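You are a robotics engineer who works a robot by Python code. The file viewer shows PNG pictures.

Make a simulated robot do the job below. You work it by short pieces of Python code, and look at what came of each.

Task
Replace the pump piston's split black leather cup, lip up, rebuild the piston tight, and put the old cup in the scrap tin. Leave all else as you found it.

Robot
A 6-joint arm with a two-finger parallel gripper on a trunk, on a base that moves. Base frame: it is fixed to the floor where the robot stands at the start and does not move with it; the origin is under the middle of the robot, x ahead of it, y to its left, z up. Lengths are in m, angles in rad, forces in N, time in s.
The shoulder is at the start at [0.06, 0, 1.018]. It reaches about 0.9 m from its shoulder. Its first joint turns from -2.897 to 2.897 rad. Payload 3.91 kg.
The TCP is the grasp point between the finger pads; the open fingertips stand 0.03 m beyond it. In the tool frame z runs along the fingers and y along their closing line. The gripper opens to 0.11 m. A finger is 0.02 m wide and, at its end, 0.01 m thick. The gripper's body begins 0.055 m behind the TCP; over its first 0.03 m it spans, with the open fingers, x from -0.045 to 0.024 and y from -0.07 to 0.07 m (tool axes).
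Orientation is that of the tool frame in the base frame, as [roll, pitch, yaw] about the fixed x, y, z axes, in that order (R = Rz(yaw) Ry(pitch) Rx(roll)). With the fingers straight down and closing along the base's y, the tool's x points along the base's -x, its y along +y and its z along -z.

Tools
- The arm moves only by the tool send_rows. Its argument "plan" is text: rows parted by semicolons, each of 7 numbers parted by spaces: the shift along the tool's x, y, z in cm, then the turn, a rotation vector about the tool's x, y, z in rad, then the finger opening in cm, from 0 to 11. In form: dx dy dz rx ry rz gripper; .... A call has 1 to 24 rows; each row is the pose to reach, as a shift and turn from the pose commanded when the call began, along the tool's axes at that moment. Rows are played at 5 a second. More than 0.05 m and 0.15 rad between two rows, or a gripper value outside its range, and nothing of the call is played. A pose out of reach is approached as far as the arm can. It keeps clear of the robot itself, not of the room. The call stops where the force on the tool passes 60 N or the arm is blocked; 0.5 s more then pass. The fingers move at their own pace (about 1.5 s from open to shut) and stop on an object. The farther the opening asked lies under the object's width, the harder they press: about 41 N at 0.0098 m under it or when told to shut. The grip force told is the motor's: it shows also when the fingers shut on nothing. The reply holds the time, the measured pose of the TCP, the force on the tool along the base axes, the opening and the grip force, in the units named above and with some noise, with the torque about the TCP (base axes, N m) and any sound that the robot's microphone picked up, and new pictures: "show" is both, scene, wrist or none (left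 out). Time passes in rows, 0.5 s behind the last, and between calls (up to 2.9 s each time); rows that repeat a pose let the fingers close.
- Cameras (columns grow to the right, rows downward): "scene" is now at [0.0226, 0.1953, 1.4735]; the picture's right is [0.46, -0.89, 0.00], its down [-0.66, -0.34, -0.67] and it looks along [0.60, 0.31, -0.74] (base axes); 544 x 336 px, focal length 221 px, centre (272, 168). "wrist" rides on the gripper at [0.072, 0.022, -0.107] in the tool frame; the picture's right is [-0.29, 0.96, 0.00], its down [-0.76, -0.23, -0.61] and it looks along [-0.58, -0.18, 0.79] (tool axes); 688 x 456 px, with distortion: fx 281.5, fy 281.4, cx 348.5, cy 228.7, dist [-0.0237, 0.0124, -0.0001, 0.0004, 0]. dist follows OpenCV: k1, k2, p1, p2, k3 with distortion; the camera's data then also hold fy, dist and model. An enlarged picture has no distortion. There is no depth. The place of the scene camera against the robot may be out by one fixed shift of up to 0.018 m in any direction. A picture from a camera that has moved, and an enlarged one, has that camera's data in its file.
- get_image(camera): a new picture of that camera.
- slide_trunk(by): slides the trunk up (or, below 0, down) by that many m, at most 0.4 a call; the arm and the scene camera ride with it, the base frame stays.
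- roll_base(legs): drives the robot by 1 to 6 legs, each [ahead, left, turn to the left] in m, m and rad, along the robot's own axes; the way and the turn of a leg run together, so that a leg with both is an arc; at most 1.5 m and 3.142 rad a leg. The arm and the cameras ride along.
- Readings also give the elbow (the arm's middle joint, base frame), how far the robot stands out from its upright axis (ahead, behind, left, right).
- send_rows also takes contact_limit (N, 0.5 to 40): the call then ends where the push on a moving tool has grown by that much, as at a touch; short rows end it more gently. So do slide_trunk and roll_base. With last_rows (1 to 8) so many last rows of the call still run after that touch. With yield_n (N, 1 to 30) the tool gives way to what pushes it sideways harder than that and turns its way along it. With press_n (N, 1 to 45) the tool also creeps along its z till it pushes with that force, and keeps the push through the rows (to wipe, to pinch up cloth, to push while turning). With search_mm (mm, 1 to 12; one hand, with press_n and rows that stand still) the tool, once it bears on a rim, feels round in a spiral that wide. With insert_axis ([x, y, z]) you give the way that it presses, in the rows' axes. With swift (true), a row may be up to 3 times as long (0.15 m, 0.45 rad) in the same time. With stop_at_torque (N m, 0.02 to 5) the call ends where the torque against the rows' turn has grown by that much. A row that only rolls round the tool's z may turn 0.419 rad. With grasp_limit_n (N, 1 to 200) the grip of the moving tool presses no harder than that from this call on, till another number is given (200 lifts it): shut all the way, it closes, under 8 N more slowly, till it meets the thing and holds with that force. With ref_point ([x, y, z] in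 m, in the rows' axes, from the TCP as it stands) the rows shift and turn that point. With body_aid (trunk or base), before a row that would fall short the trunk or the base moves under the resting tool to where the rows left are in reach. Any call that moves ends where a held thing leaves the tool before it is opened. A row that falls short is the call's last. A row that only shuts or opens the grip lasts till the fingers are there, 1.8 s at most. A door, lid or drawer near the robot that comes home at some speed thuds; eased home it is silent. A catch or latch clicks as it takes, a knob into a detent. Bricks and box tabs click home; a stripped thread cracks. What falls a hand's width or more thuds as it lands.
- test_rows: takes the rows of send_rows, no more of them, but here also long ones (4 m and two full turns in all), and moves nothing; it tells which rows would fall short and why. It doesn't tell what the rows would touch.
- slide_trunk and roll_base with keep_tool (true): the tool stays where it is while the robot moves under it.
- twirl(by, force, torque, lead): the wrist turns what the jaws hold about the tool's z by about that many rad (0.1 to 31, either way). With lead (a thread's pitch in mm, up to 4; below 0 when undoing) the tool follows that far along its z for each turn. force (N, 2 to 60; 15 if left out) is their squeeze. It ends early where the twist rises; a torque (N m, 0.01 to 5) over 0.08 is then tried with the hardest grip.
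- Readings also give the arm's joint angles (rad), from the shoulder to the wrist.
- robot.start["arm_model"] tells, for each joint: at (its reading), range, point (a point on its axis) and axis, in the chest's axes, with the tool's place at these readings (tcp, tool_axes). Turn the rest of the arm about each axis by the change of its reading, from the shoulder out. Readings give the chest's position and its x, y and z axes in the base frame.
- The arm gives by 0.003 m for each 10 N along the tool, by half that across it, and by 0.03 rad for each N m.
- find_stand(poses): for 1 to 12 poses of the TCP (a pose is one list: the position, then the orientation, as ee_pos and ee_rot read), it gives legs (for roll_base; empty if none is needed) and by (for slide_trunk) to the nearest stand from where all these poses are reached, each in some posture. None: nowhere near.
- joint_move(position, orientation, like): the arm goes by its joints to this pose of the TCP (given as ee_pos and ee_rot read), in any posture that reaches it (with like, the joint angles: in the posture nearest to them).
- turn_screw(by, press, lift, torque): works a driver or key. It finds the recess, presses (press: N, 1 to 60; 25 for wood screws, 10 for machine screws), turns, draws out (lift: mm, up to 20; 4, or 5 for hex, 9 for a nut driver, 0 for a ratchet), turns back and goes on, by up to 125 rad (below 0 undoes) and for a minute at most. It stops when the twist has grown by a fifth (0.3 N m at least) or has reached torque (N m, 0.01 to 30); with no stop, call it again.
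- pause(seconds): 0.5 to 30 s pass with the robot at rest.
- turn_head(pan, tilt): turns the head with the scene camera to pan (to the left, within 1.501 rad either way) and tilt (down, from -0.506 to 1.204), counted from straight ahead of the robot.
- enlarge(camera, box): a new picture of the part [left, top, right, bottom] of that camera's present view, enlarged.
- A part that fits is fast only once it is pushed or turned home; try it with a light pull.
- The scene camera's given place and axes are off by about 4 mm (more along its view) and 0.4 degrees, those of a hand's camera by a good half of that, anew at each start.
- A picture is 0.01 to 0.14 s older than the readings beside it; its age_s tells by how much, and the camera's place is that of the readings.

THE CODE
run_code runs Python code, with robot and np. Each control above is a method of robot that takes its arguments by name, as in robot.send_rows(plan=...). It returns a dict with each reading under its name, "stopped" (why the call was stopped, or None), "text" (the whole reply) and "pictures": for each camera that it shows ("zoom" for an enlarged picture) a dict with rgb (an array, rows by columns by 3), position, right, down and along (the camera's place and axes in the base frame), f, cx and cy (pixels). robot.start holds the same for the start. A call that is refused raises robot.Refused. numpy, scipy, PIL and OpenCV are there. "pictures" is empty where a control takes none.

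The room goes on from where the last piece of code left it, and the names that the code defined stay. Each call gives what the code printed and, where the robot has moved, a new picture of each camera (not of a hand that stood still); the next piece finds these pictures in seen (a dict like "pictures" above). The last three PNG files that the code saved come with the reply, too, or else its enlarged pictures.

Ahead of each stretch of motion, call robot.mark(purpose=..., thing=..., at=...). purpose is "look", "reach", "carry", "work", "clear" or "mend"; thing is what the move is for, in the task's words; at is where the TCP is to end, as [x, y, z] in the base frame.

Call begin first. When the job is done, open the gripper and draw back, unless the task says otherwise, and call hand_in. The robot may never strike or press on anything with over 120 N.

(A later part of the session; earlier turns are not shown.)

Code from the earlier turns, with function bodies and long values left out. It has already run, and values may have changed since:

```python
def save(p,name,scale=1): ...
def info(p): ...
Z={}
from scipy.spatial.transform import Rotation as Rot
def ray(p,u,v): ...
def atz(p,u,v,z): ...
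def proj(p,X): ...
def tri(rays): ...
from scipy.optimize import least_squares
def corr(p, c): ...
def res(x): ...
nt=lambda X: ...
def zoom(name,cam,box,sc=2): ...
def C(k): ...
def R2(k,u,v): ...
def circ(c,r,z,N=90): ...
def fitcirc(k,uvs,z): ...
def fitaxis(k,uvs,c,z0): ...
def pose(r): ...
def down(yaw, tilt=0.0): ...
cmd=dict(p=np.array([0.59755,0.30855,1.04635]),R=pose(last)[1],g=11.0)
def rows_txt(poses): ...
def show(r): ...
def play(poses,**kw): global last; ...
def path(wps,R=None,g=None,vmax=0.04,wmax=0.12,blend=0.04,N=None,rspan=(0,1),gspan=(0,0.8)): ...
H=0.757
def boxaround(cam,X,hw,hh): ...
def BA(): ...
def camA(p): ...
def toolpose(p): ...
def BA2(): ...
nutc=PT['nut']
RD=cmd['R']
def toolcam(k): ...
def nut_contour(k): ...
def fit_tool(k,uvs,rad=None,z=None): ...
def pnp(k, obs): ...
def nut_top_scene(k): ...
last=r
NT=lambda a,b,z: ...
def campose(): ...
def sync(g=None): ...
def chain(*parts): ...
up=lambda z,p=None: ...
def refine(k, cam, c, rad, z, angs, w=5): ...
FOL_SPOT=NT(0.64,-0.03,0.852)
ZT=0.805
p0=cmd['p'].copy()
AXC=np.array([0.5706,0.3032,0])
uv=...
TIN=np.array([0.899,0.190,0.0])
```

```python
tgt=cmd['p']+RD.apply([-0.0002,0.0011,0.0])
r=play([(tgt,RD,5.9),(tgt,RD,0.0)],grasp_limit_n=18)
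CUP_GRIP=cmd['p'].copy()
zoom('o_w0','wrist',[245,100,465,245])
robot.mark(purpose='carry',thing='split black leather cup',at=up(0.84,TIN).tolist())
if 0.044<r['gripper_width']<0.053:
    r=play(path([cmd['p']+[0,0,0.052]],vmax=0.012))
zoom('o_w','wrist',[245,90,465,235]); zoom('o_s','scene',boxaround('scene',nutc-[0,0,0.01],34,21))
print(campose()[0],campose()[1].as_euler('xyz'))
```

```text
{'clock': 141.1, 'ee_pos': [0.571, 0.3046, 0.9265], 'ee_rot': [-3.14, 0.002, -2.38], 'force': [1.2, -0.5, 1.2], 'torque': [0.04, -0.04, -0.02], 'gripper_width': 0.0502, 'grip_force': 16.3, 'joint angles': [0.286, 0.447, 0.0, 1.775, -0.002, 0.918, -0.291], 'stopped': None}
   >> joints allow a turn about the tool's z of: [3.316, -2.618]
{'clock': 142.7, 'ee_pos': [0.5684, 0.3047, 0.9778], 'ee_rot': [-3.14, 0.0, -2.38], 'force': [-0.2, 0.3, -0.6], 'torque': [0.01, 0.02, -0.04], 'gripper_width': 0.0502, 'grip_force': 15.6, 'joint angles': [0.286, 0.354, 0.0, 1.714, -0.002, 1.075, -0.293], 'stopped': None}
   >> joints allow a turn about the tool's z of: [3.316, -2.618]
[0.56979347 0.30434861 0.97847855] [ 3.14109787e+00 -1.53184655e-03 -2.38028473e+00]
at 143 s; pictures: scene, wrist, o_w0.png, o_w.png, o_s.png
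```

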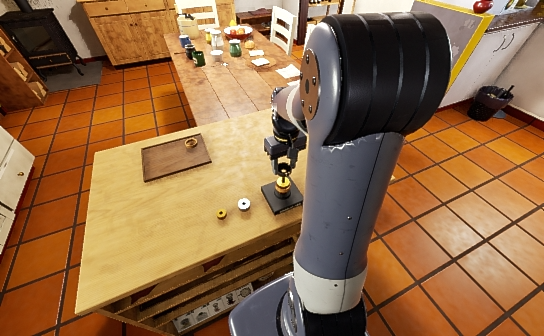

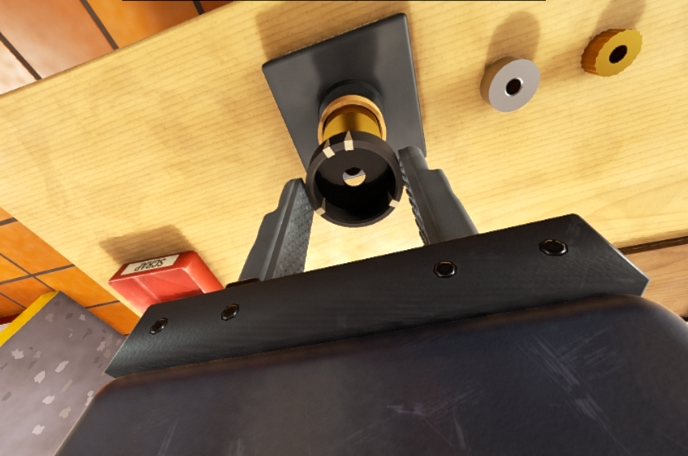

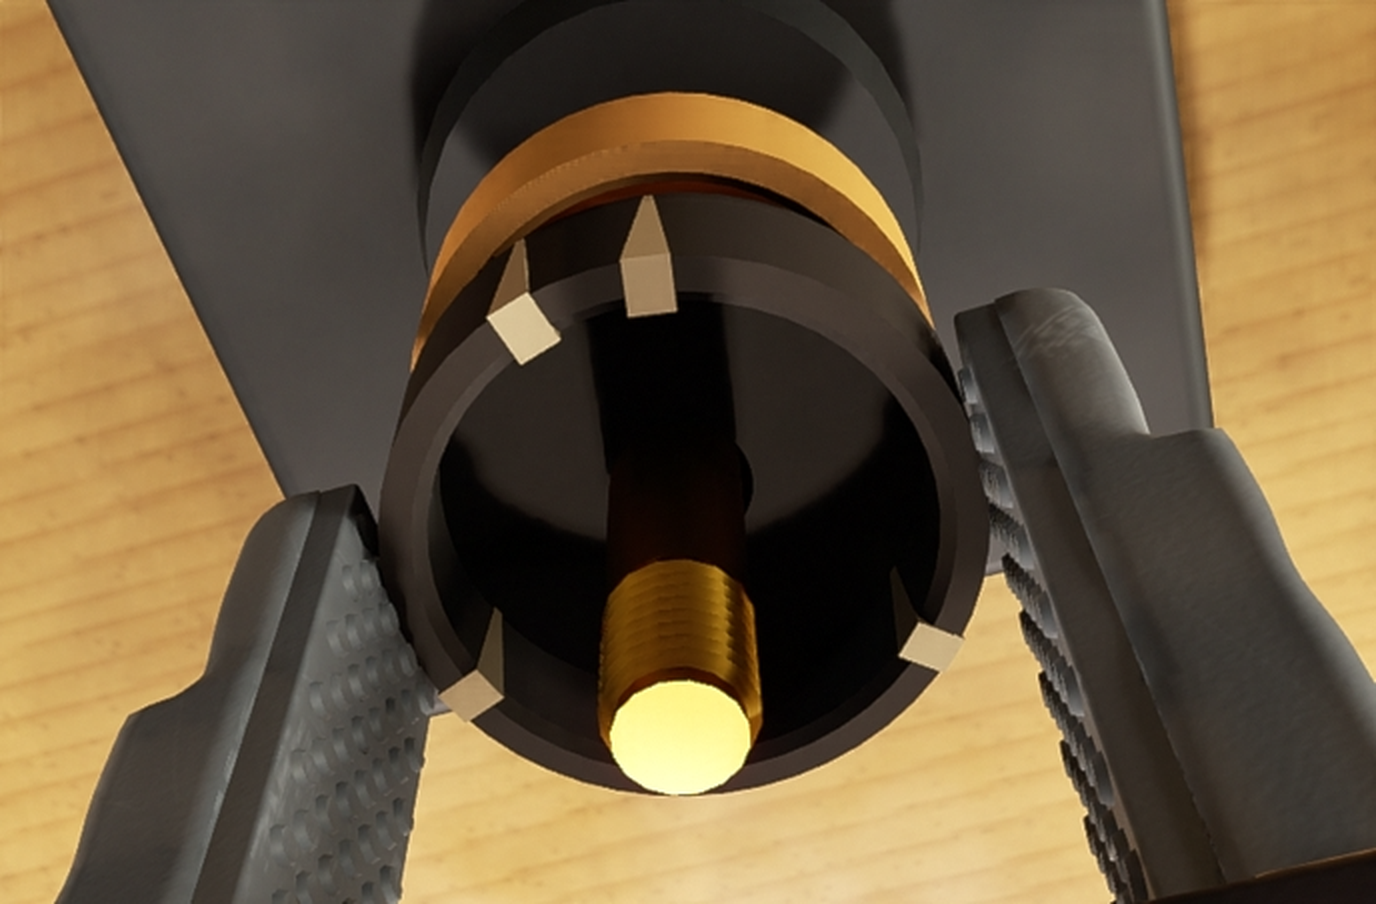

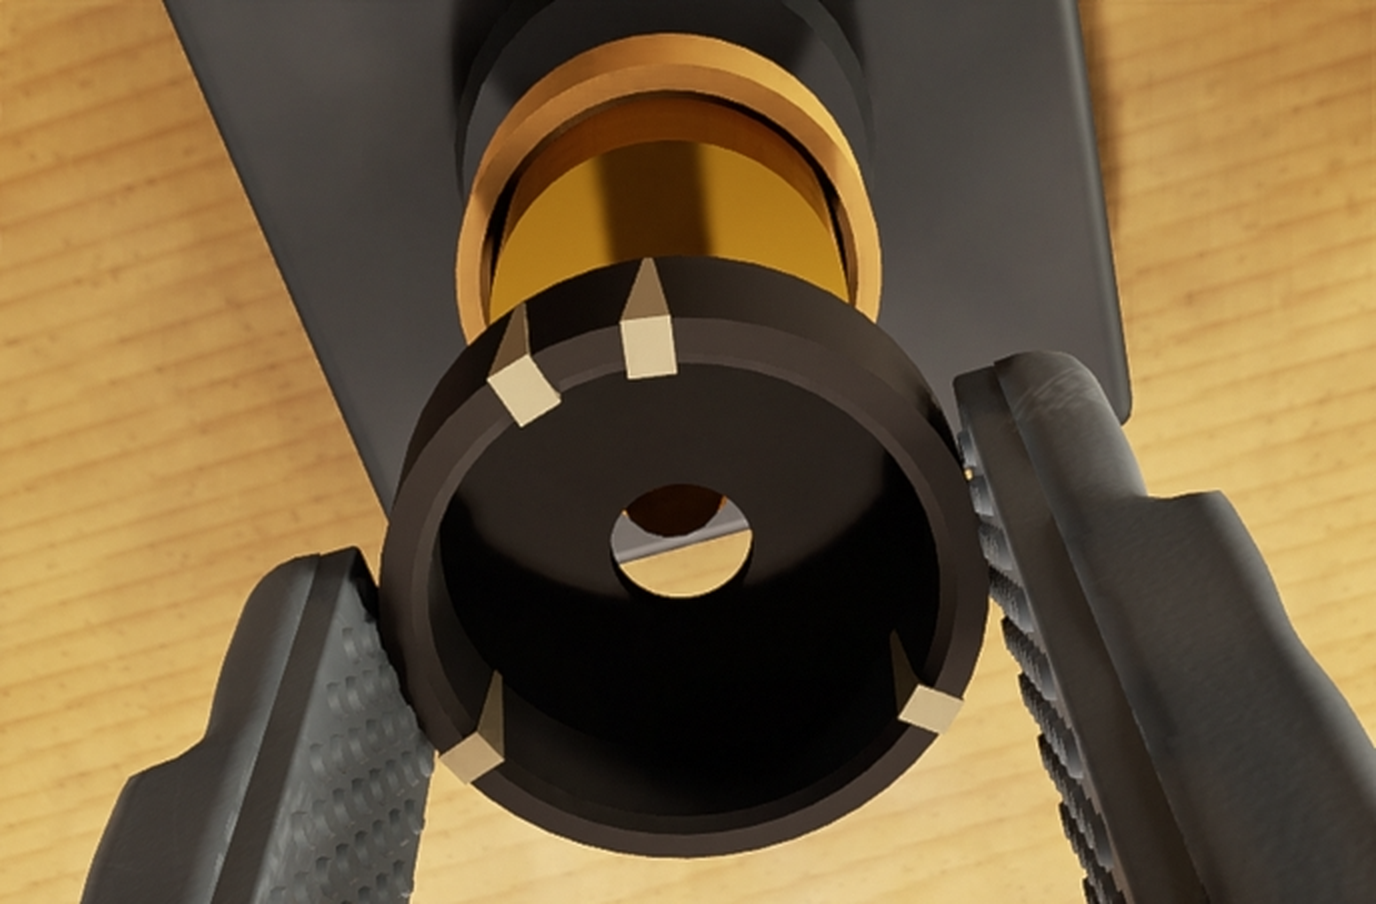

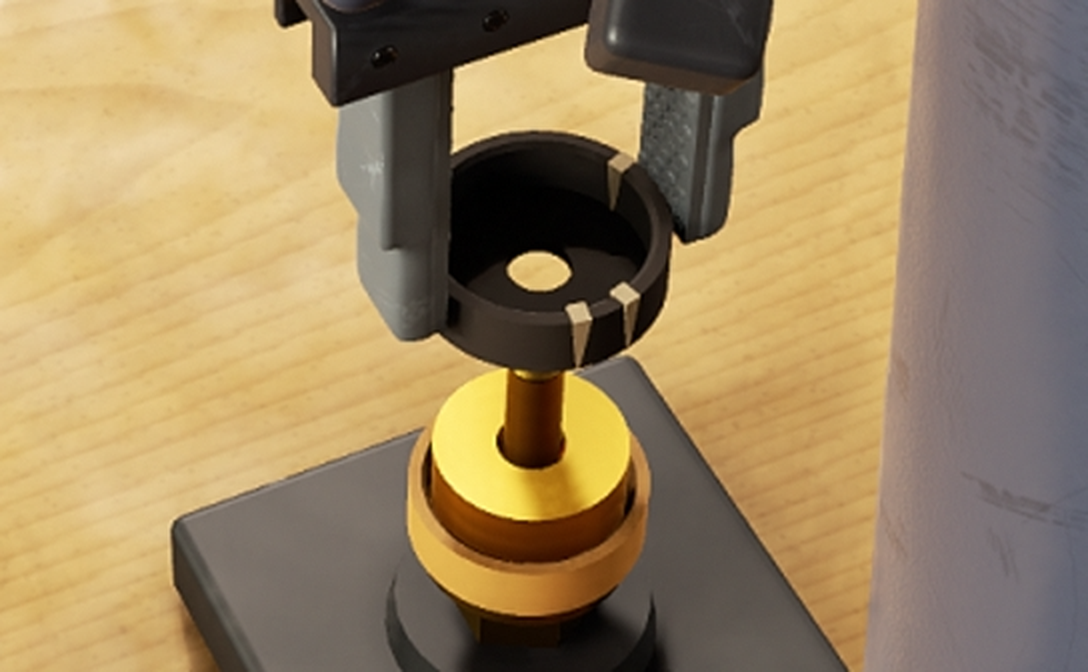

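```python
RT=down(H-0.05)
r=play(path([up(0.985,TIN),up(0.885,TIN)],RT,vmax=0.04,blend=0.22))
zoom('p_w','wrist',[200,40,510,245])
print(campose()[0],campose()[1].as_euler('xyz'))
```

```text
{'clock': 146.4, 'ee_pos': [0.9, 0.1911, 0.8844], 'ee_rot': [3.136, -0.001, -2.43], 'force': [0.9, -0.1, 0.5], 'torque': [-0.03, 0.04, 0.0], 'gripper_width': 0.0502, 'grip_force': 15.5, 'joint angles': [0.667, 1.272, 0.0, 0.4, 0.003, 1.471, -0.628], 'stopped': None}
   >> joints allow a turn about the tool's z of: [3.491, -2.269]
[0.90031222 0.19148153 0.88503237] [ 3.13660314e+00  5.57349119e-04 -2.42550160e+00]
at 146 s; pictures: scene, wrist, p_w.png
```

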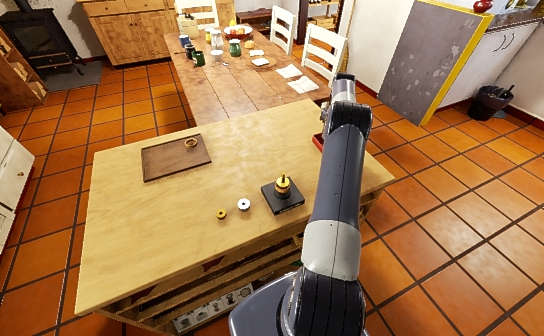

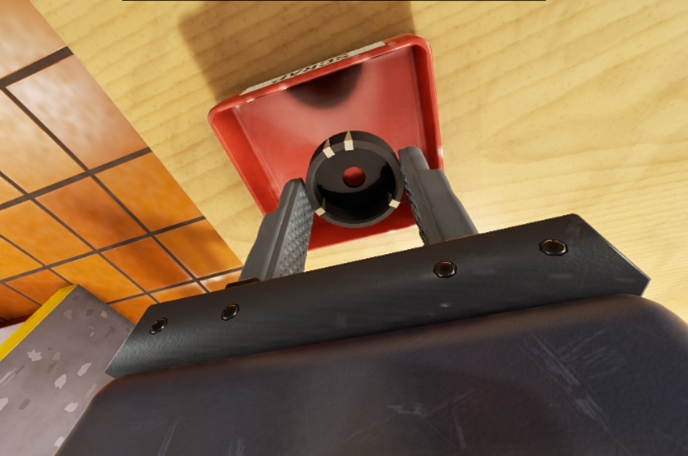

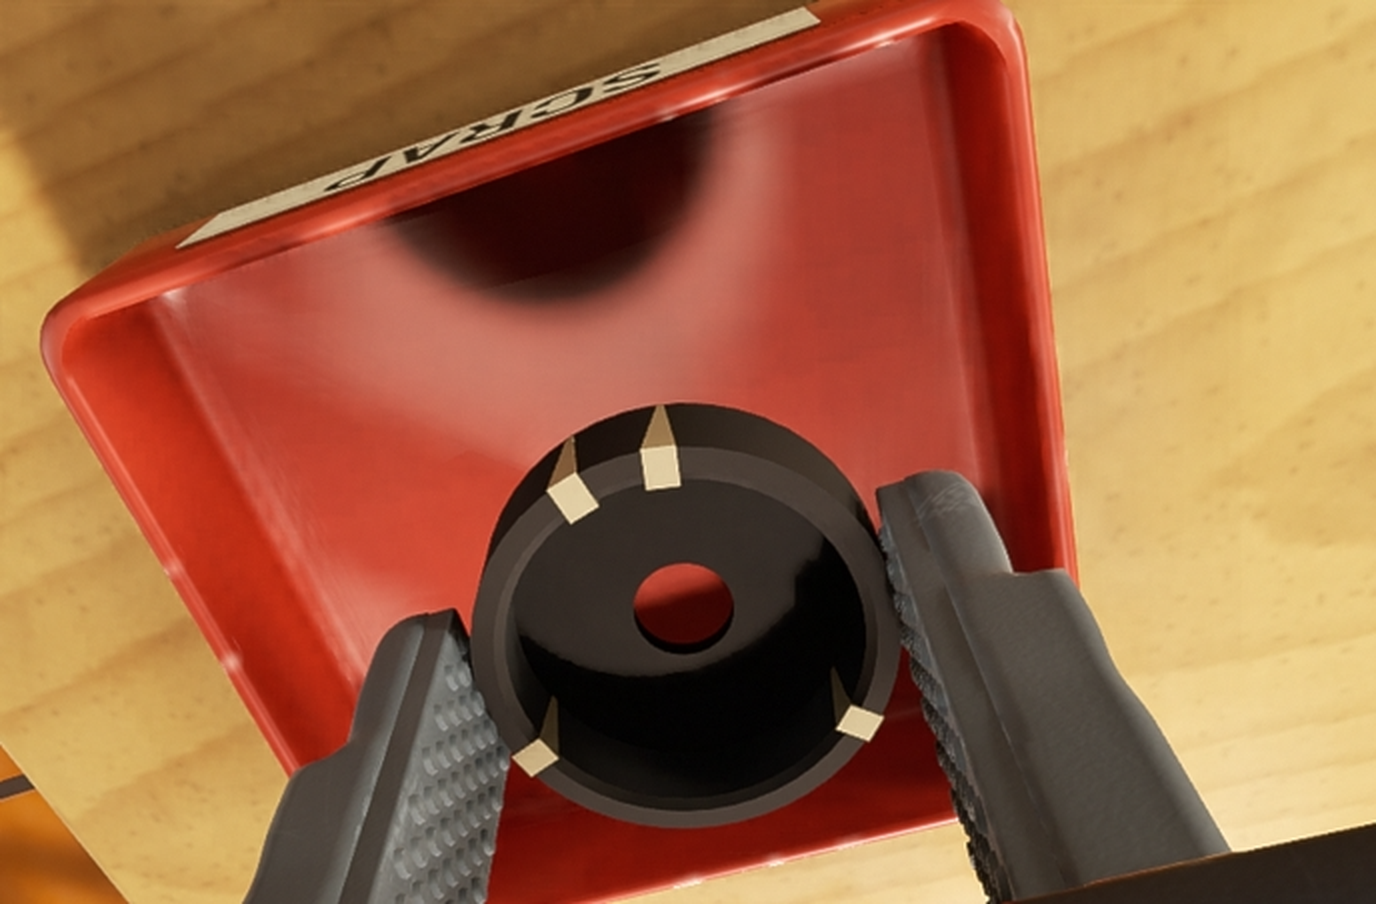

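```python
for uv in [(60,380),(280,760),(1025,60),(1072,540),(200,280),(850,55),(600,897),(900,835)]: print(atz(toolcam('p_w'),uv[0]/2,uv[1]/2,0.885-0.837).round(4))
zoom('p_s','scene',boxaround('scene',nutc-[0,0,0.025],26,16)); zoom('p_cup','scene',[172,128,214,158]); zoom('p_tray','scene',[135,125,220,187])
```

```text
[ 0.0447 -0.0671  0.048 ]
[-0.0145 -0.0676  0.048 ]
[0.0444 0.0513 0.048 ]
[-0.0128  0.0511  0.048 ]
[ 0.0501 -0.0446  0.048 ]
[0.0502 0.0335 0.048 ]
[-0.0544 -0.0296  0.048 ]
[-0.0558  0.0203  0.048 ]
at 146 s; pictures: p_s.png, p_cup.png, p_tray.png
```

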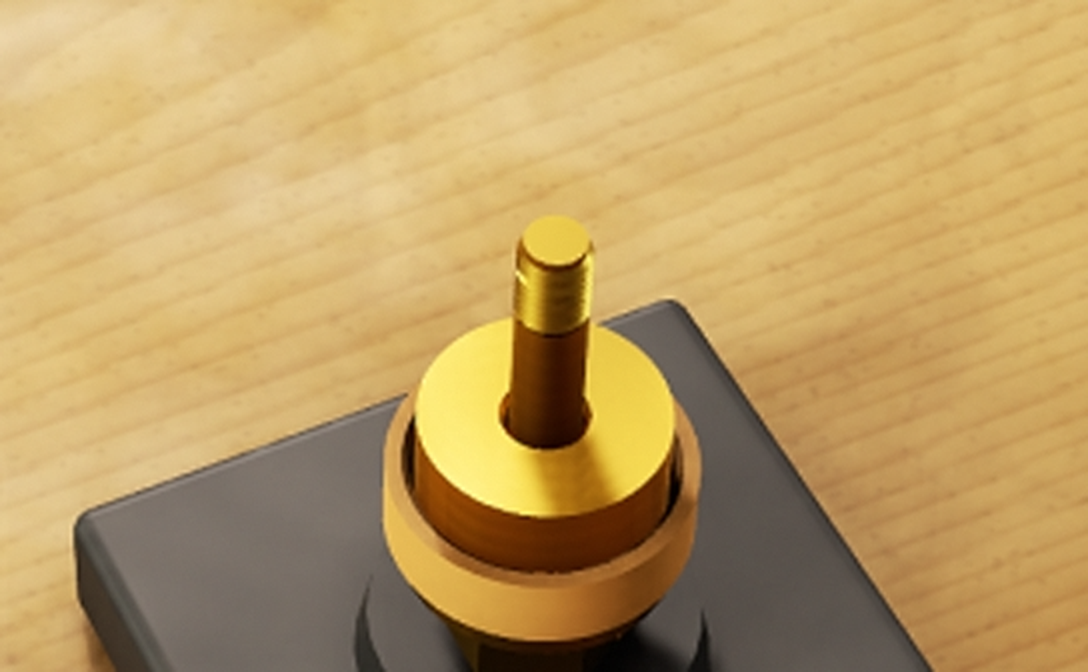

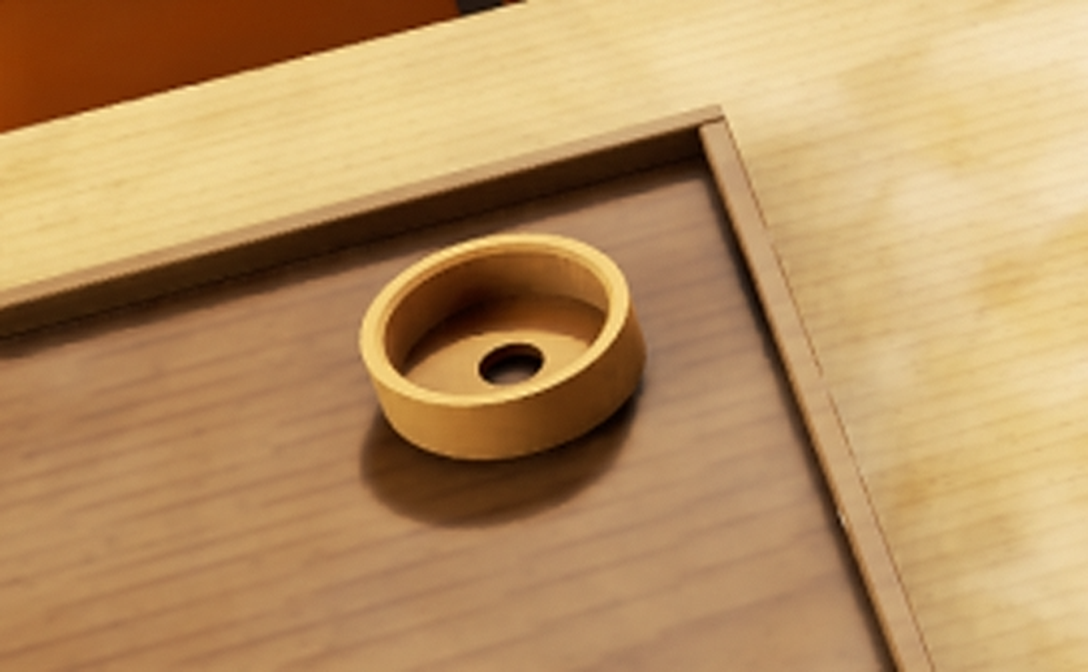

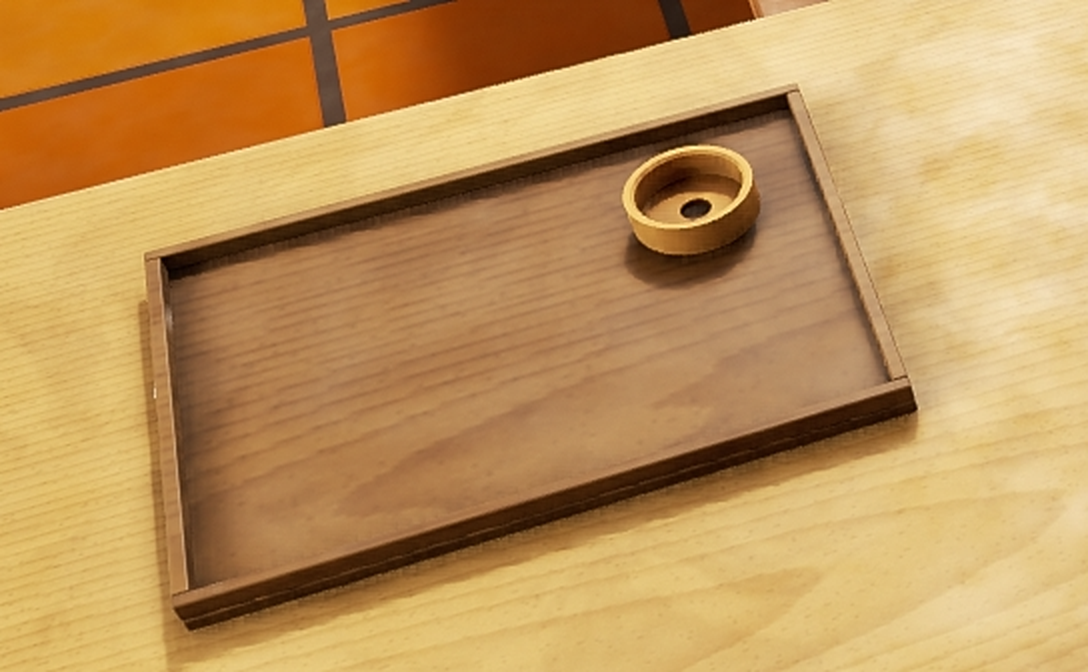

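```python
TIN2=cmd['p']+RT.apply([0,-0.008,0])
r=play(path([up(0.87,TIN2),up(0.848,TIN2)],vmax=0.015,blend=0.01))
p0=cmd['p'].copy()
r=play([(p0-[0,0,0.0015*i],RT,0) for i in range(1,13)],contact_limit=3)
print(campose()[0])
zoom('q_w','wrist',[180,40,530,275])
for z in (0.822,0.826,0.83):
    c=fitcirc('p_cup',[(360,345),(385,390),(450,407),(540,392),(610,342),(633,293),(600,250),(525,233),(440,252),(385,290)],z); print(z,c,nt(np.r_[c[0][:2],z]))
    print(fitaxis('p_cup',[(385,420),(420,449),(480,461),(560,444),(620,403),(646,355)],c[0],0.81))
for uv in [(187,631),(917,409)]: print('tray bottom',nt(atz(C('p_tray'),uv[0]/2,uv[1]/2,ZT)))
for uv in [(172,609),(912,385),(796,84),(144,253)]: print('tray top',nt(atz(C('p_tray'),uv[0]/2,uv[1]/2,ZT+0.016)))
```

```text
{'clock': 147.7, 'ee_pos': [0.9042, 0.1864, 0.8477], 'ee_rot': [3.136, -0.001, -2.43], 'force': [0.2, -0.5, 0.2], 'torque': [-0.02, 0.03, 0.01], 'gripper_width': 0.0502, 'grip_force': 15.4, 'joint angles': [0.677, 1.337, 0.0, 0.377, 0.003, 1.428, -0.639], 'stopped': None}
   >> joints allow a turn about the tool's z of: [3.491, -2.269]
{'clock': 149.2, 'ee_pos': [0.9048, 0.1854, 0.8416], 'ee_rot': [3.136, -0.001, -2.43], 'force': [0.3, 0.8, 1.1], 'torque': [0.01, -0.01, 0.03], 'gripper_width': 0.0502, 'grip_force': 15.4, 'joint angles': [0.677, 1.344, 0.0, 0.379, 0.003, 1.421, -0.639], 'stopped': "stopped in row 5: the force on the tool changed by as much as was asked; the commanded pose now lies on the row's line, as far along as the tool got"}
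   >> joints allow a turn about the tool's z of: [3.491, -2.269]
   >> stopped in row 5: the force on the tool changed by as much as was asked; the commanded pose now lies on the row's line, as far along as the tool got
[0.90506681 0.18447438 0.84346531]
0.822 (array([0.709 , 0.7674, 0.0259]), np.float64(0.0006)) [1.0422 0.0741 0.822 ]
(array([0.8085, 0.0259]), np.float64(0.0007))
0.826 (array([0.7053, 0.7638, 0.0257]), np.float64(0.0006)) [1.037 0.074 0.826]
(array([0.8126, 0.0258]), np.float64(0.0006))
0.83 (array([0.7017, 0.7601, 0.0255]), np.float64(0.0006)) [1.0318 0.0738 0.83  ]
(array([0.8167, 0.0256]), np.float64(0.0007))
tray bottom [0.8997 0.2795 0.805 ]
tray bottom [0.8972 0.0198 0.805 ]
tray top [0.8957 0.278  0.821 ]
tray top [0.8938 0.0191 0.821 ]
tray top [1.0908 0.0202 0.821 ]
tray top [1.0953 0.2782 0.821 ]
at 149 s; pictures: scene, wrist, q_w.png
```

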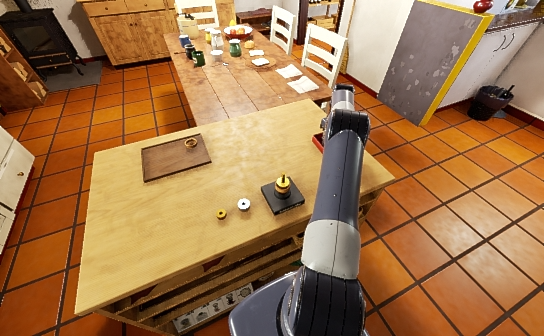

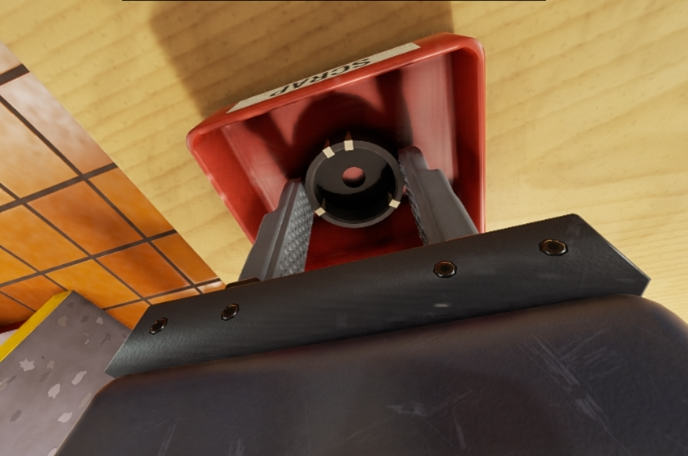

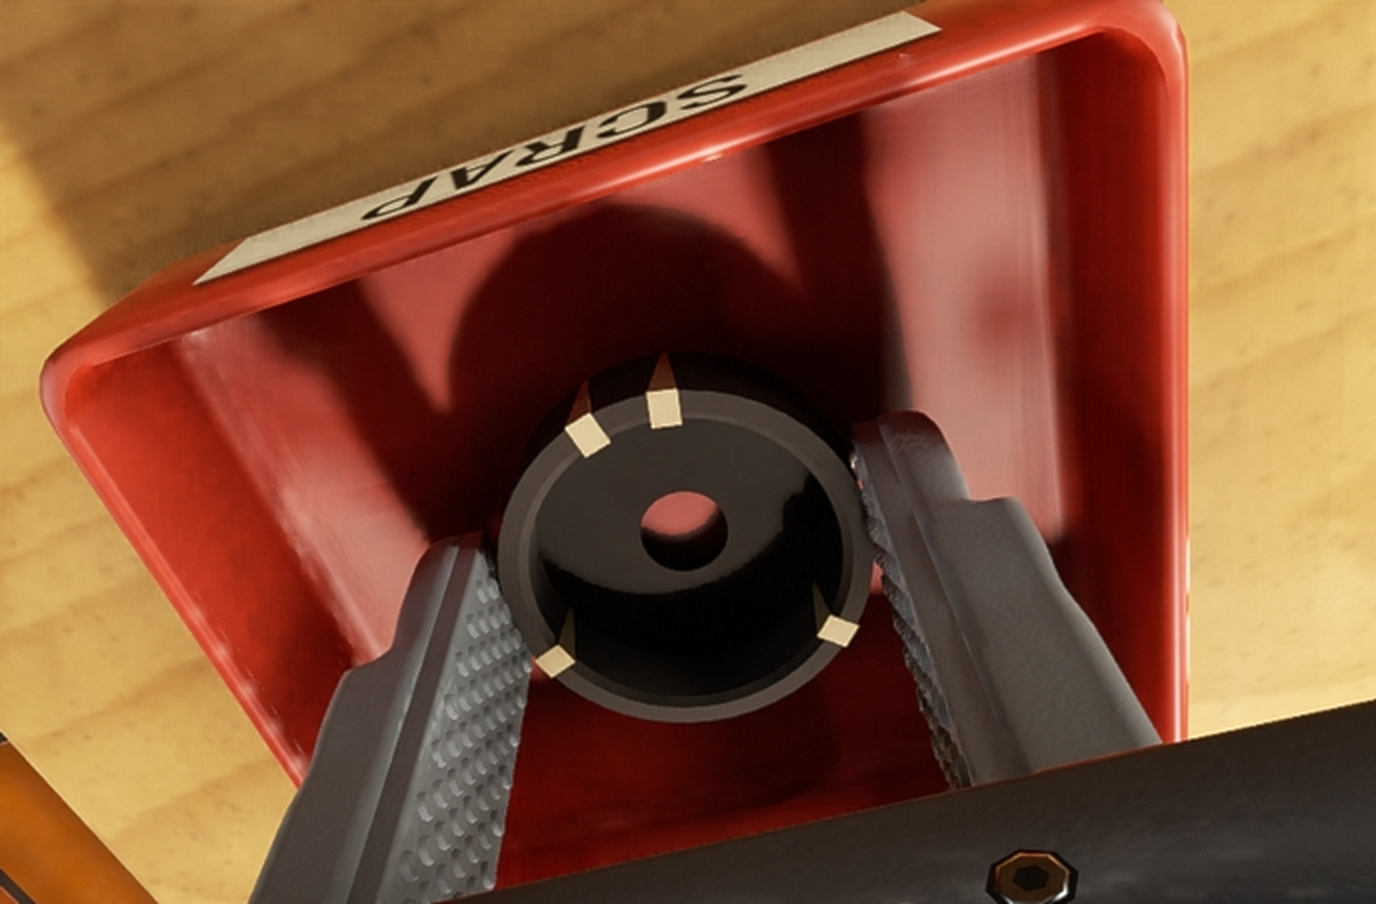

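```python
cmd.update(p=np.r_[TIN2[:2],0.8423],R=Rot.concatenate([campose()[1],pose(last)[1],RT]).mean())
NEW=np.array([0.705,0.7635,0.812])
def cup_tcp(c,yaw,tl,gap=0.002):
    R=down(yaw,tl); p=c-R.apply([0.003,0,0.03]); p[2]=c[2]+gap+0.03*np.cos(tl)+0.0095*np.sin(tl); return p,R
for yaw in (0.85,0.926):
  for tl in (0.38,0.42,0.46,0.5,0.55):
    p,R=cup_tcp(NEW,yaw,tl)
    q=robot.test_rows(plan=rows_txt([(up(0.92,TIN),RT,6),(p-R.apply([0,0,0.05]),R,6),(p,R,6),(p+[0.003,0.004,0],R,6)])); print(yaw,tl,p.round(4),q['text'][:200])
```

```text
0.85 0.38 [0.6995 0.7572 0.8454] would fall short: row 3, 4 (row 3: joint 3 at its end (1 is at the shoulder); short by 0.013 m and 0.0 rad; no clear posture reaches the last pose from here; it does with the base 0.1 m ahead and 0.0 
0.85 0.42 [0.6987 0.7564 0.8453] every row is in reach
0.85 0.46 [0.698  0.7555 0.8451] every row is in reach
0.85 0.5 [0.6972 0.7547 0.8449] every row is in reach
0.85 0.55 [0.6963 0.7536 0.8445] every row is in reach
0.926 0.38 [0.7    0.7568 0.8454] would fall short: row 3, 4 (row 3: joint 3 at its end (1 is at the shoulder); short by 0.013 m and 0.0 rad; no clear posture reaches the last pose from here; it does with the base 0.1 m ahead and 0.0 
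0.926 0.42 [0.6993 0.7559 0.8453] every row is in reach
0.926 0.46 [0.6986 0.755  0.8451] every row is in reach
0.926 0.5 [0.6979 0.7541 0.8449] every row is in reach
0.926 0.55 [0.6971 0.753  0.8445] every row is in reach
at 149 s; pictures: scene, wrist
```

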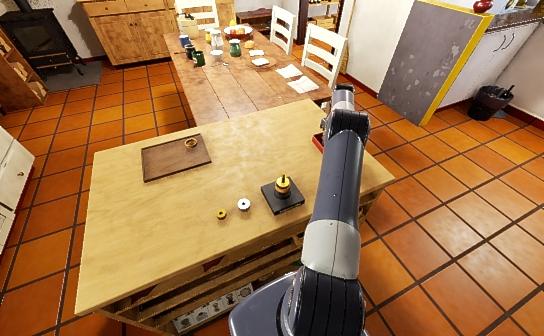

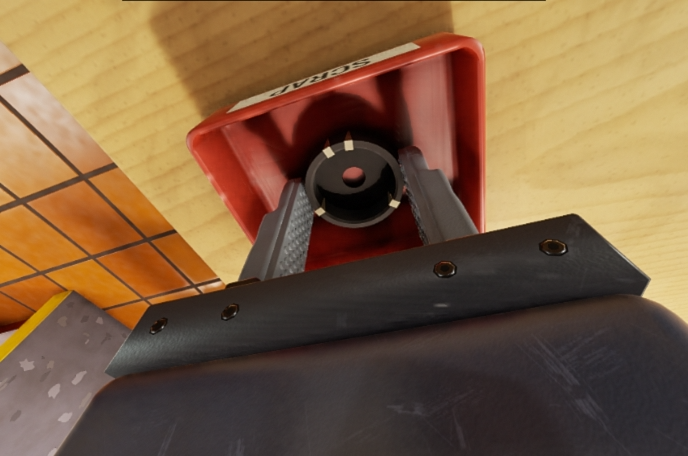

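```python
p0=cmd['p'].copy()
robot.mark(purpose='clear',thing='split black leather cup',at=up(0.9,p0).tolist())
play([(p0,cmd['R'],6.1)])
TL=0.5
pgr,RN=cup_tcp(NEW,0.85,TL)
pre=pgr-RN.apply([0,0,0.035])
robot.mark(purpose='reach',thing='new leather cup',at=pgr.tolist())
rows=path([up(0.935,p0),pgr-RN.apply([0,0,0.09]),pre],RN,6.2,vmax=0.046,blend=0.05,rspan=(0.08,0.9)); print(len(rows))
print(robot.test_rows(plan=rows_txt(rows))['text'])
r=play(rows)
zoom('r_w','wrist',[225,70,485,240]); zoom('r_s','scene',[165,115,225,160]); zoom('r_tin','scene',[305,122,357,160])
print(campose()[0],campose()[1].as_euler('xyz'),pre,RN.as_euler('xyz'))
```

```text
{'clock': 149.8, 'ee_pos': [0.9058, 0.1869, 0.8425], 'ee_rot': [3.136, -0.002, -2.437], 'force': [0.1, -0.6, 0.0], 'torque': [0.02, 0.01, 0.02], 'gripper_width': 0.0612, 'grip_force': 0.0, 'joint angles': [0.677, 1.344, 0.0, 0.379, 0.003, 1.421, -0.628], 'stopped': None}
   >> mean force: [0.26, -0.01, -0.29]
   >> joints allow a turn about the tool's z of: [3.491, -2.269]
21
every row is in reach
{'clock': 154.5, 'ee_pos': [0.6864, 0.7444, 0.8772], 'ee_rot': [-3.135, 0.498, -2.289], 'force': [-0.5, 0.5, 0.0], 'torque': [0.01, 0.01, 0.02], 'gripper_width': 0.0612, 'grip_force': 0.0, 'joint angles': [-0.188, 1.274, 0.0, 0.496, -0.065, 0.876, 0.12], 'stopped': None}
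   >> joints allow a turn about the tool's z of: [2.793, -3.142]
[0.68542522 0.74400003 0.87759767] [-3.13602495  0.49773355 -2.28812975] [0.68617074 0.74206604 0.87559741] [-3.14159265  0.5        -2.29159265]
at 154 s; pictures: scene, wrist, r_w.png, r_s.png, r_tin.png
```

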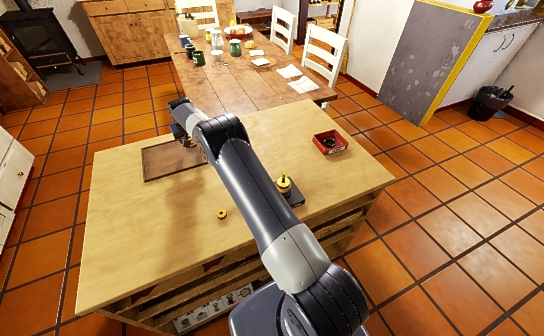

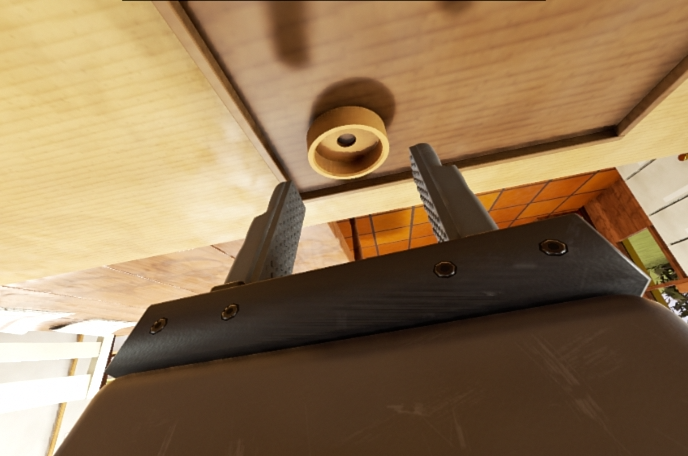

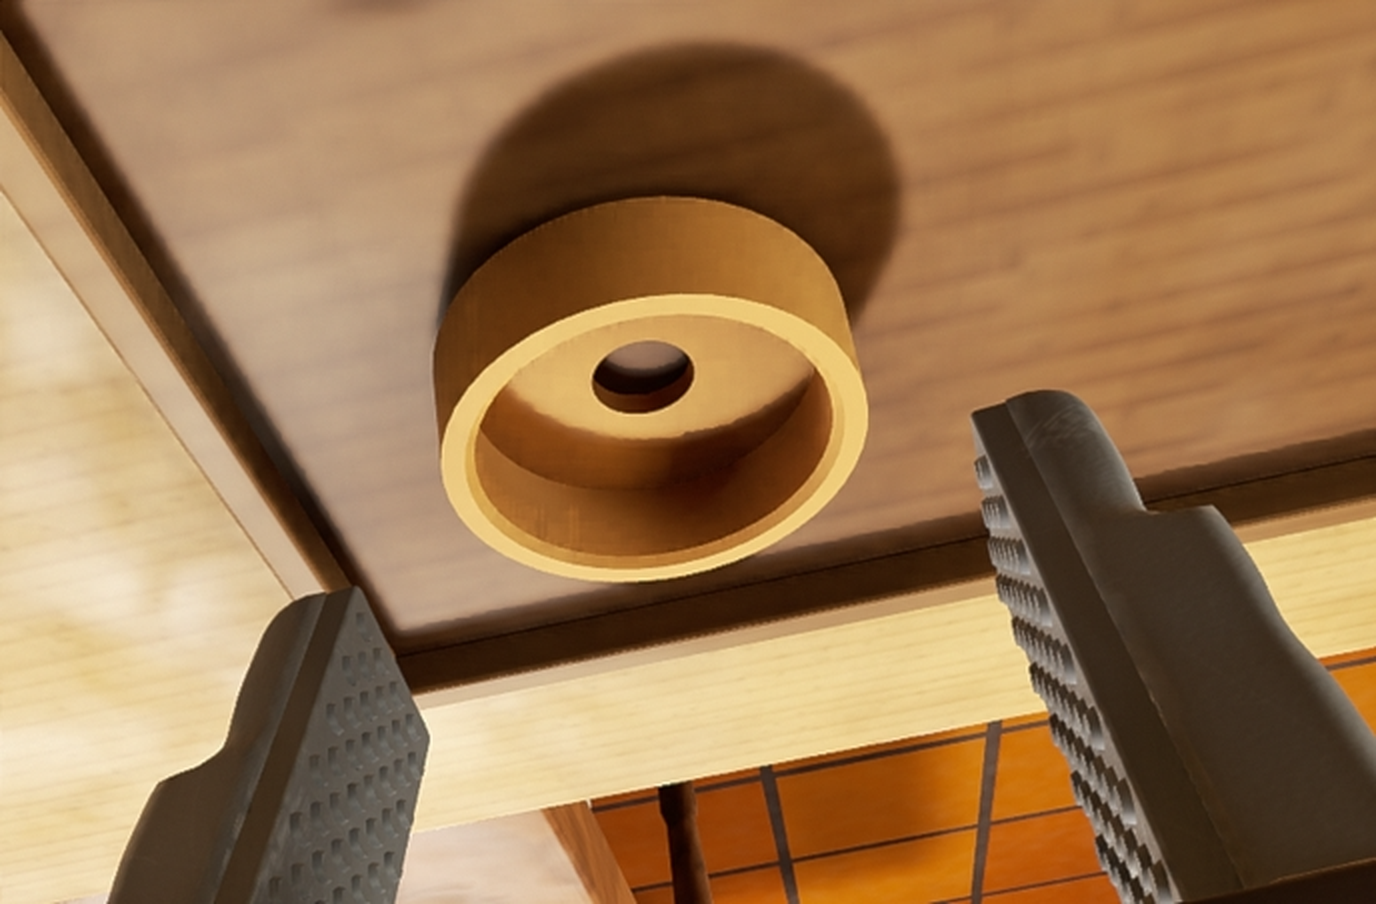

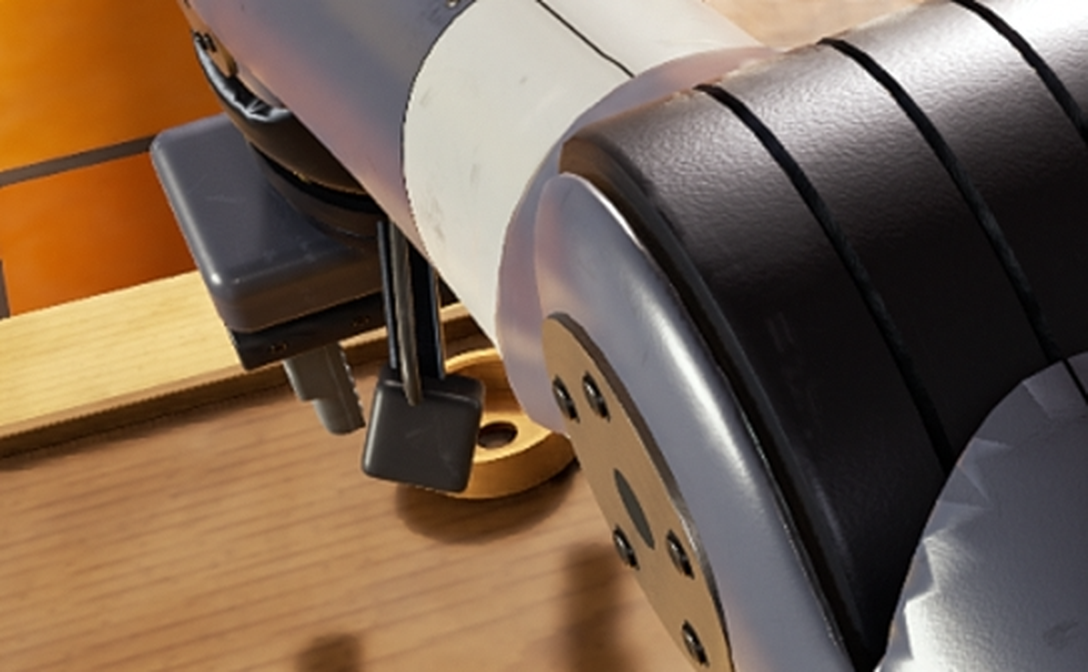

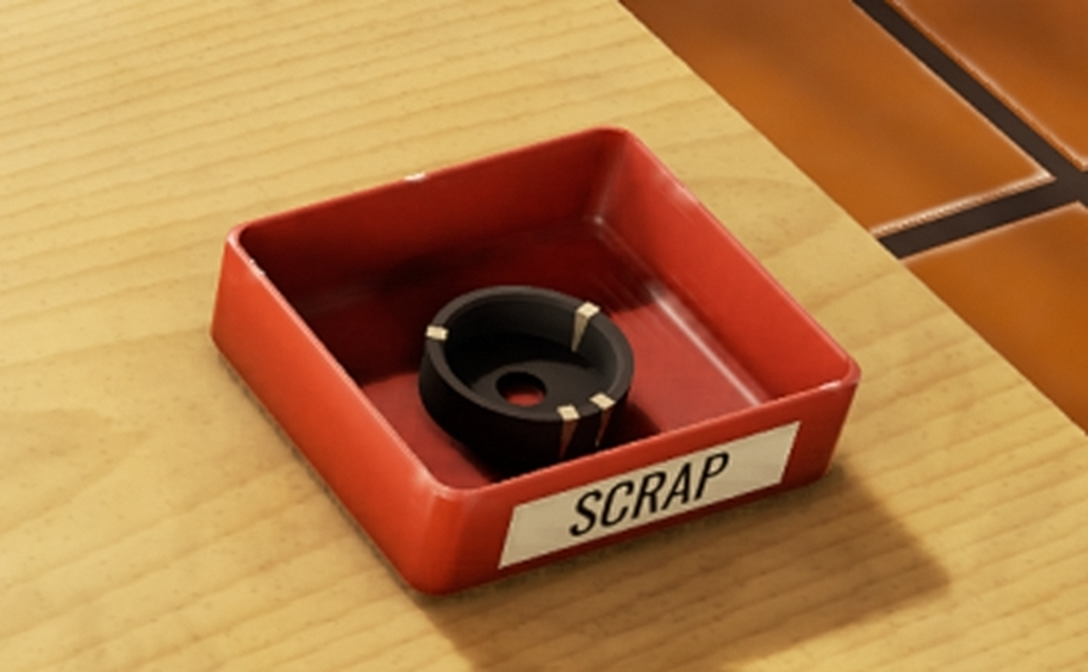

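```python
uv=[(441,462),(470,385),(560,318),(690,293),(790,313),(850,360),(869,412),(840,482),(760,551),(630,583),(530,565),(465,520)]
for z in (0.822,0.824,0.826,0.828,0.83):
    c=fitcirc('r_w',uv,z); print(z,c,fitaxis('r_w',[(437,340),(480,265),(560,215),(665,195),(760,214),(825,265)],c[0],0.81),fitaxis('r_w',[(592,382),(694,372),(648,340),(638,414)],c[0],0.81))
print('lower cup',fitaxis('p_s',[(383,475),(410,542),(470,579),(545,589),(630,563),(690,510),(703,465),(690,415),(400,405)],atz(C('p_s'),556/2,239/2,0.9328),0.88))
print('spacer',fitaxis('p_s',[(415,417),(676,417),(545,517),(450,485),(640,486),(470,334),(625,338)],atz(C('p_s'),556/2,239/2,0.9328),0.88))
print('old cup',fitaxis('n_s',[(713,345),(690,282),(620,236),(480,241),(430,276),(440,435),(550,473)],atz(C('n_s'),559/2,237/2,0.9328),0.9))
print('wall',[nt(atz(C('r_w'),u/2,v/2,0.822)) for u,v in [(10,45),(322,588)]],[nt(atz(C('r_w'),u/2,v/2,0.812)) for u,v in [(50,40),(345,565)]])
```

```text
0.822 (array([0.7066, 0.7642, 0.0257]), np.float64(0.0005)) (array([0.8074, 0.0256]), np.float64(0.0001)) (array([0.8098, 0.0064]), np.float64(0.0))
0.824 (array([0.7047, 0.7626, 0.0252]), np.float64(0.0005)) (array([0.8097, 0.0251]), np.float64(0.0001)) (array([0.812 , 0.0063]), np.float64(0.0))
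0.826 (array([0.7028, 0.761 , 0.0248]), np.float64(0.0005)) (array([0.812 , 0.0247]), np.float64(0.0001)) (array([0.8142, 0.0062]), np.float64(0.0))
0.828 (array([0.7009, 0.7594, 0.0244]), np.float64(0.0005)) (array([0.8143, 0.0242]), np.float64(0.0001)) (array([0.8165, 0.0061]), np.float64(0.0))
0.83 (array([0.6991, 0.7578, 0.0239]), np.float64(0.0005)) (array([0.8165, 0.0238]), np.float64(0.0001)) (array([0.8186, 0.006 ]), np.float64(0.0001))
lower cup (array([0.8786, 0.0255]), np.float64(0.0017))
spacer (array([0.8905, 0.0204]), np.float64(0.0007))
old cup (array([0.9068, 0.0248]), np.float64(0.0008))
wall [array([0.9707, 0.0302, 0.822 ]), array([1.0501, 0.0268, 0.822 ])] [array([0.9776, 0.0294, 0.812 ]), array([1.0594, 0.027 , 0.812 ])]
at 154 s; pictures: none, as the robot has not moved
```

```python
NEW=np.array([0.7047,0.7626,0.810])
pc,Rc=campose(); cmd.update(p=pc,R=Rot.concatenate([Rc,pose(last)[1]]).mean())
pgr,RN=cup_tcp(NEW,0.85,TL,0.0025)
r=play(path([pgr],RN,6.1,vmax=0.01),contact_limit=4)
zoom('s_w0','wrist',[235,95,475,253])
print(campose()[0],campose()[1].as_euler('xyz'),pgr)
```

```text
{'clock': 157.2, 'ee_pos': [0.6996, 0.7525, 0.84], 'ee_rot': [3.139, 0.504, -2.292], 'force': [-0.3, -1.0, 0.8], 'torque': [0.03, 0.0, 0.04], 'gripper_width': 0.0612, 'grip_force': 0.0, 'joint angles': [-0.18, 1.388, 0.0, 0.37, -0.051, 0.881, 0.106], 'stopped': None}
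   >> joints allow a turn about the tool's z of: [2.793, -2.967]
[0.69950491 0.75171695 0.84100681] [ 3.14151615  0.50313074 -2.29208948] [0.69694519 0.75377244 0.84338202]
at 157 s; pictures: scene, wrist, s_w0.png
```

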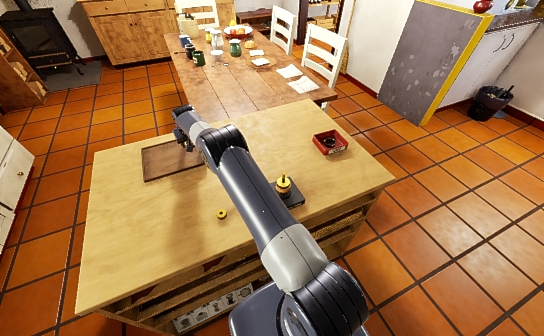

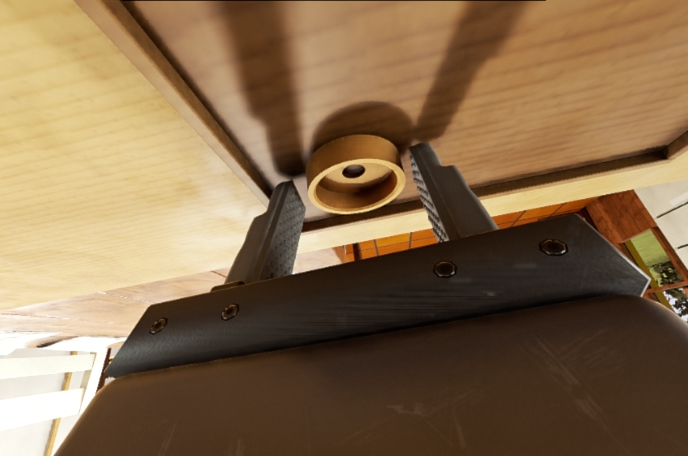

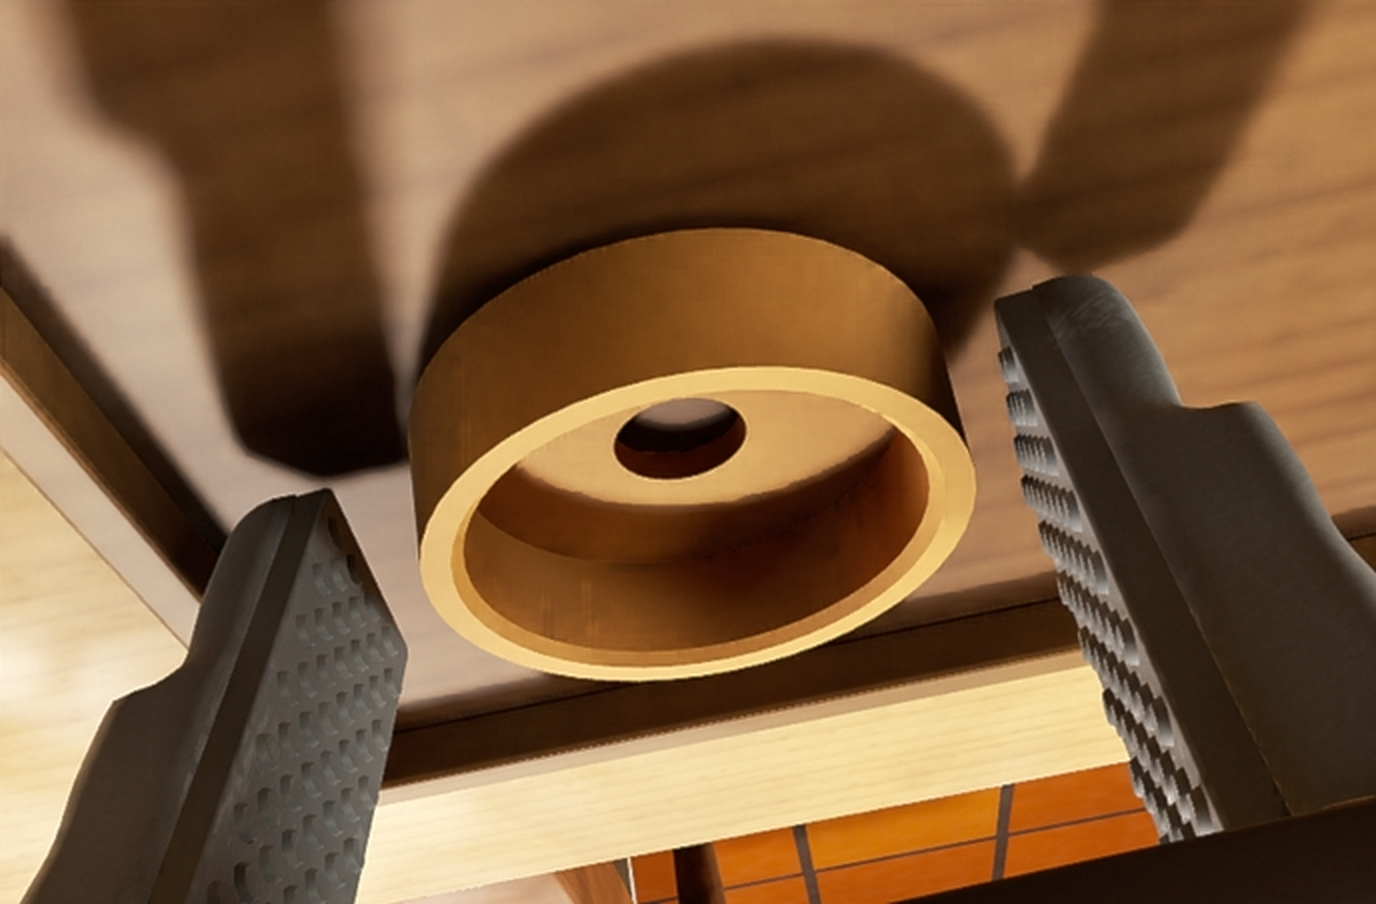

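```python
def fit_world(k,uvs,rad,z0,angs=None,w=4):
    p=C(k)
    def go(uvs):
        def f(x):
            P=np.array([atz(p,u/2-.25,v/2-.25,x[2])[:2] for u,v in uvs]); return np.linalg.norm(P-x[:2],axis=1)-rad
        c0=np.mean([atz(p,u/2,v/2,z0) for u,v in uvs],0)
        s=least_squares(f,c0,x_scale=0.01,loss='soft_l1',f_scale=0.0002); return s.x,np.abs(s.fun).max(),np.median(np.abs(s.fun))
    x,e,m=go(uvs)
    if angs is not None: x,e,m=go(refine(k,p,x,rad,x[2],angs,w))
    pt,Rt=toolpose(Z[k]); print(k,'world',x.round(4),'tool mm',(Rt.inv().apply(x-pt)*1000).round(2),'err',round(e*1000,2),round(m*1000,2)); return x
A40=np.linspace(0,6.2,40)
uvs=[(420,560),(450,490),(560,412),(750,366),(870,383),(950,428),(976,480),(940,562),(830,642),(640,682),(520,664),(445,620)]
for rad in (0.025,0.0255):
    fit_world('r_w',uv,rad,0.824,A40,3); x=fit_world('s_w0',uvs,rad,0.824,A40,3)
pt,Rt=toolpose(Z['s_w0']); print('lower corner',pt+Rt.apply([0.0095,0,0.03]))
```

```text
r_w world [0.7037 0.7616 0.8251] tool mm [ 2.88 -1.83 58.23] err 0.2 0.06
s_w0 world [0.7053 0.7604 0.8242] tool mm [-0.96  1.37 19.67] err 0.17 0.05
r_w world [0.7058 0.7634 0.8228] tool mm [ 1.55 -2.24 61.53] err 0.21 0.07
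s_w0 world [0.7072 0.762  0.8227] tool mm [-2.37  1.03 22.2 ] err 0.17 0.05
lower corner [0.70355935 0.7563311  0.81014387]
at 157 s; pictures: none, as the robot has not moved
```

```python
tgt=cmd['p']+RN.apply([0,0.0012,0])+[0,0,0.0006]
r=play([(tgt,RN,5.7),(tgt,RN,0.0)],grasp_limit_n=25)
zoom('s_w1','wrist',[235,95,475,253])
print(campose()[0],campose()[1].as_euler('xyz'))
x=fit_world('s_w1',[(u-12,v+3) for u,v in uvs],0.025,0.824,A40,6)
```

```text
{'clock': 158.4, 'ee_pos': [0.6973, 0.7553, 0.8419], 'ee_rot': [3.136, 0.501, -2.295], 'force': [0.5, 0.1, 1.4], 'torque': [-0.05, -0.03, -0.01], 'gripper_width': 0.0495, 'grip_force': 23.4, 'joint angles': [-0.182, 1.389, 0.0, 0.363, -0.049, 0.888, 0.108], 'stopped': None}
   >> joints allow a turn about the tool's z of: [2.793, -2.967]
[0.69707834 0.75534285 0.84302859] [ 3.13551526  0.49995444 -2.2953978 ]
s_w1 world [0.7037 0.7635 0.825 ] tool mm [-0.6   0.35 20.86] err 3.44 0.12
at 158 s; pictures: scene, wrist, s_w1.png
```

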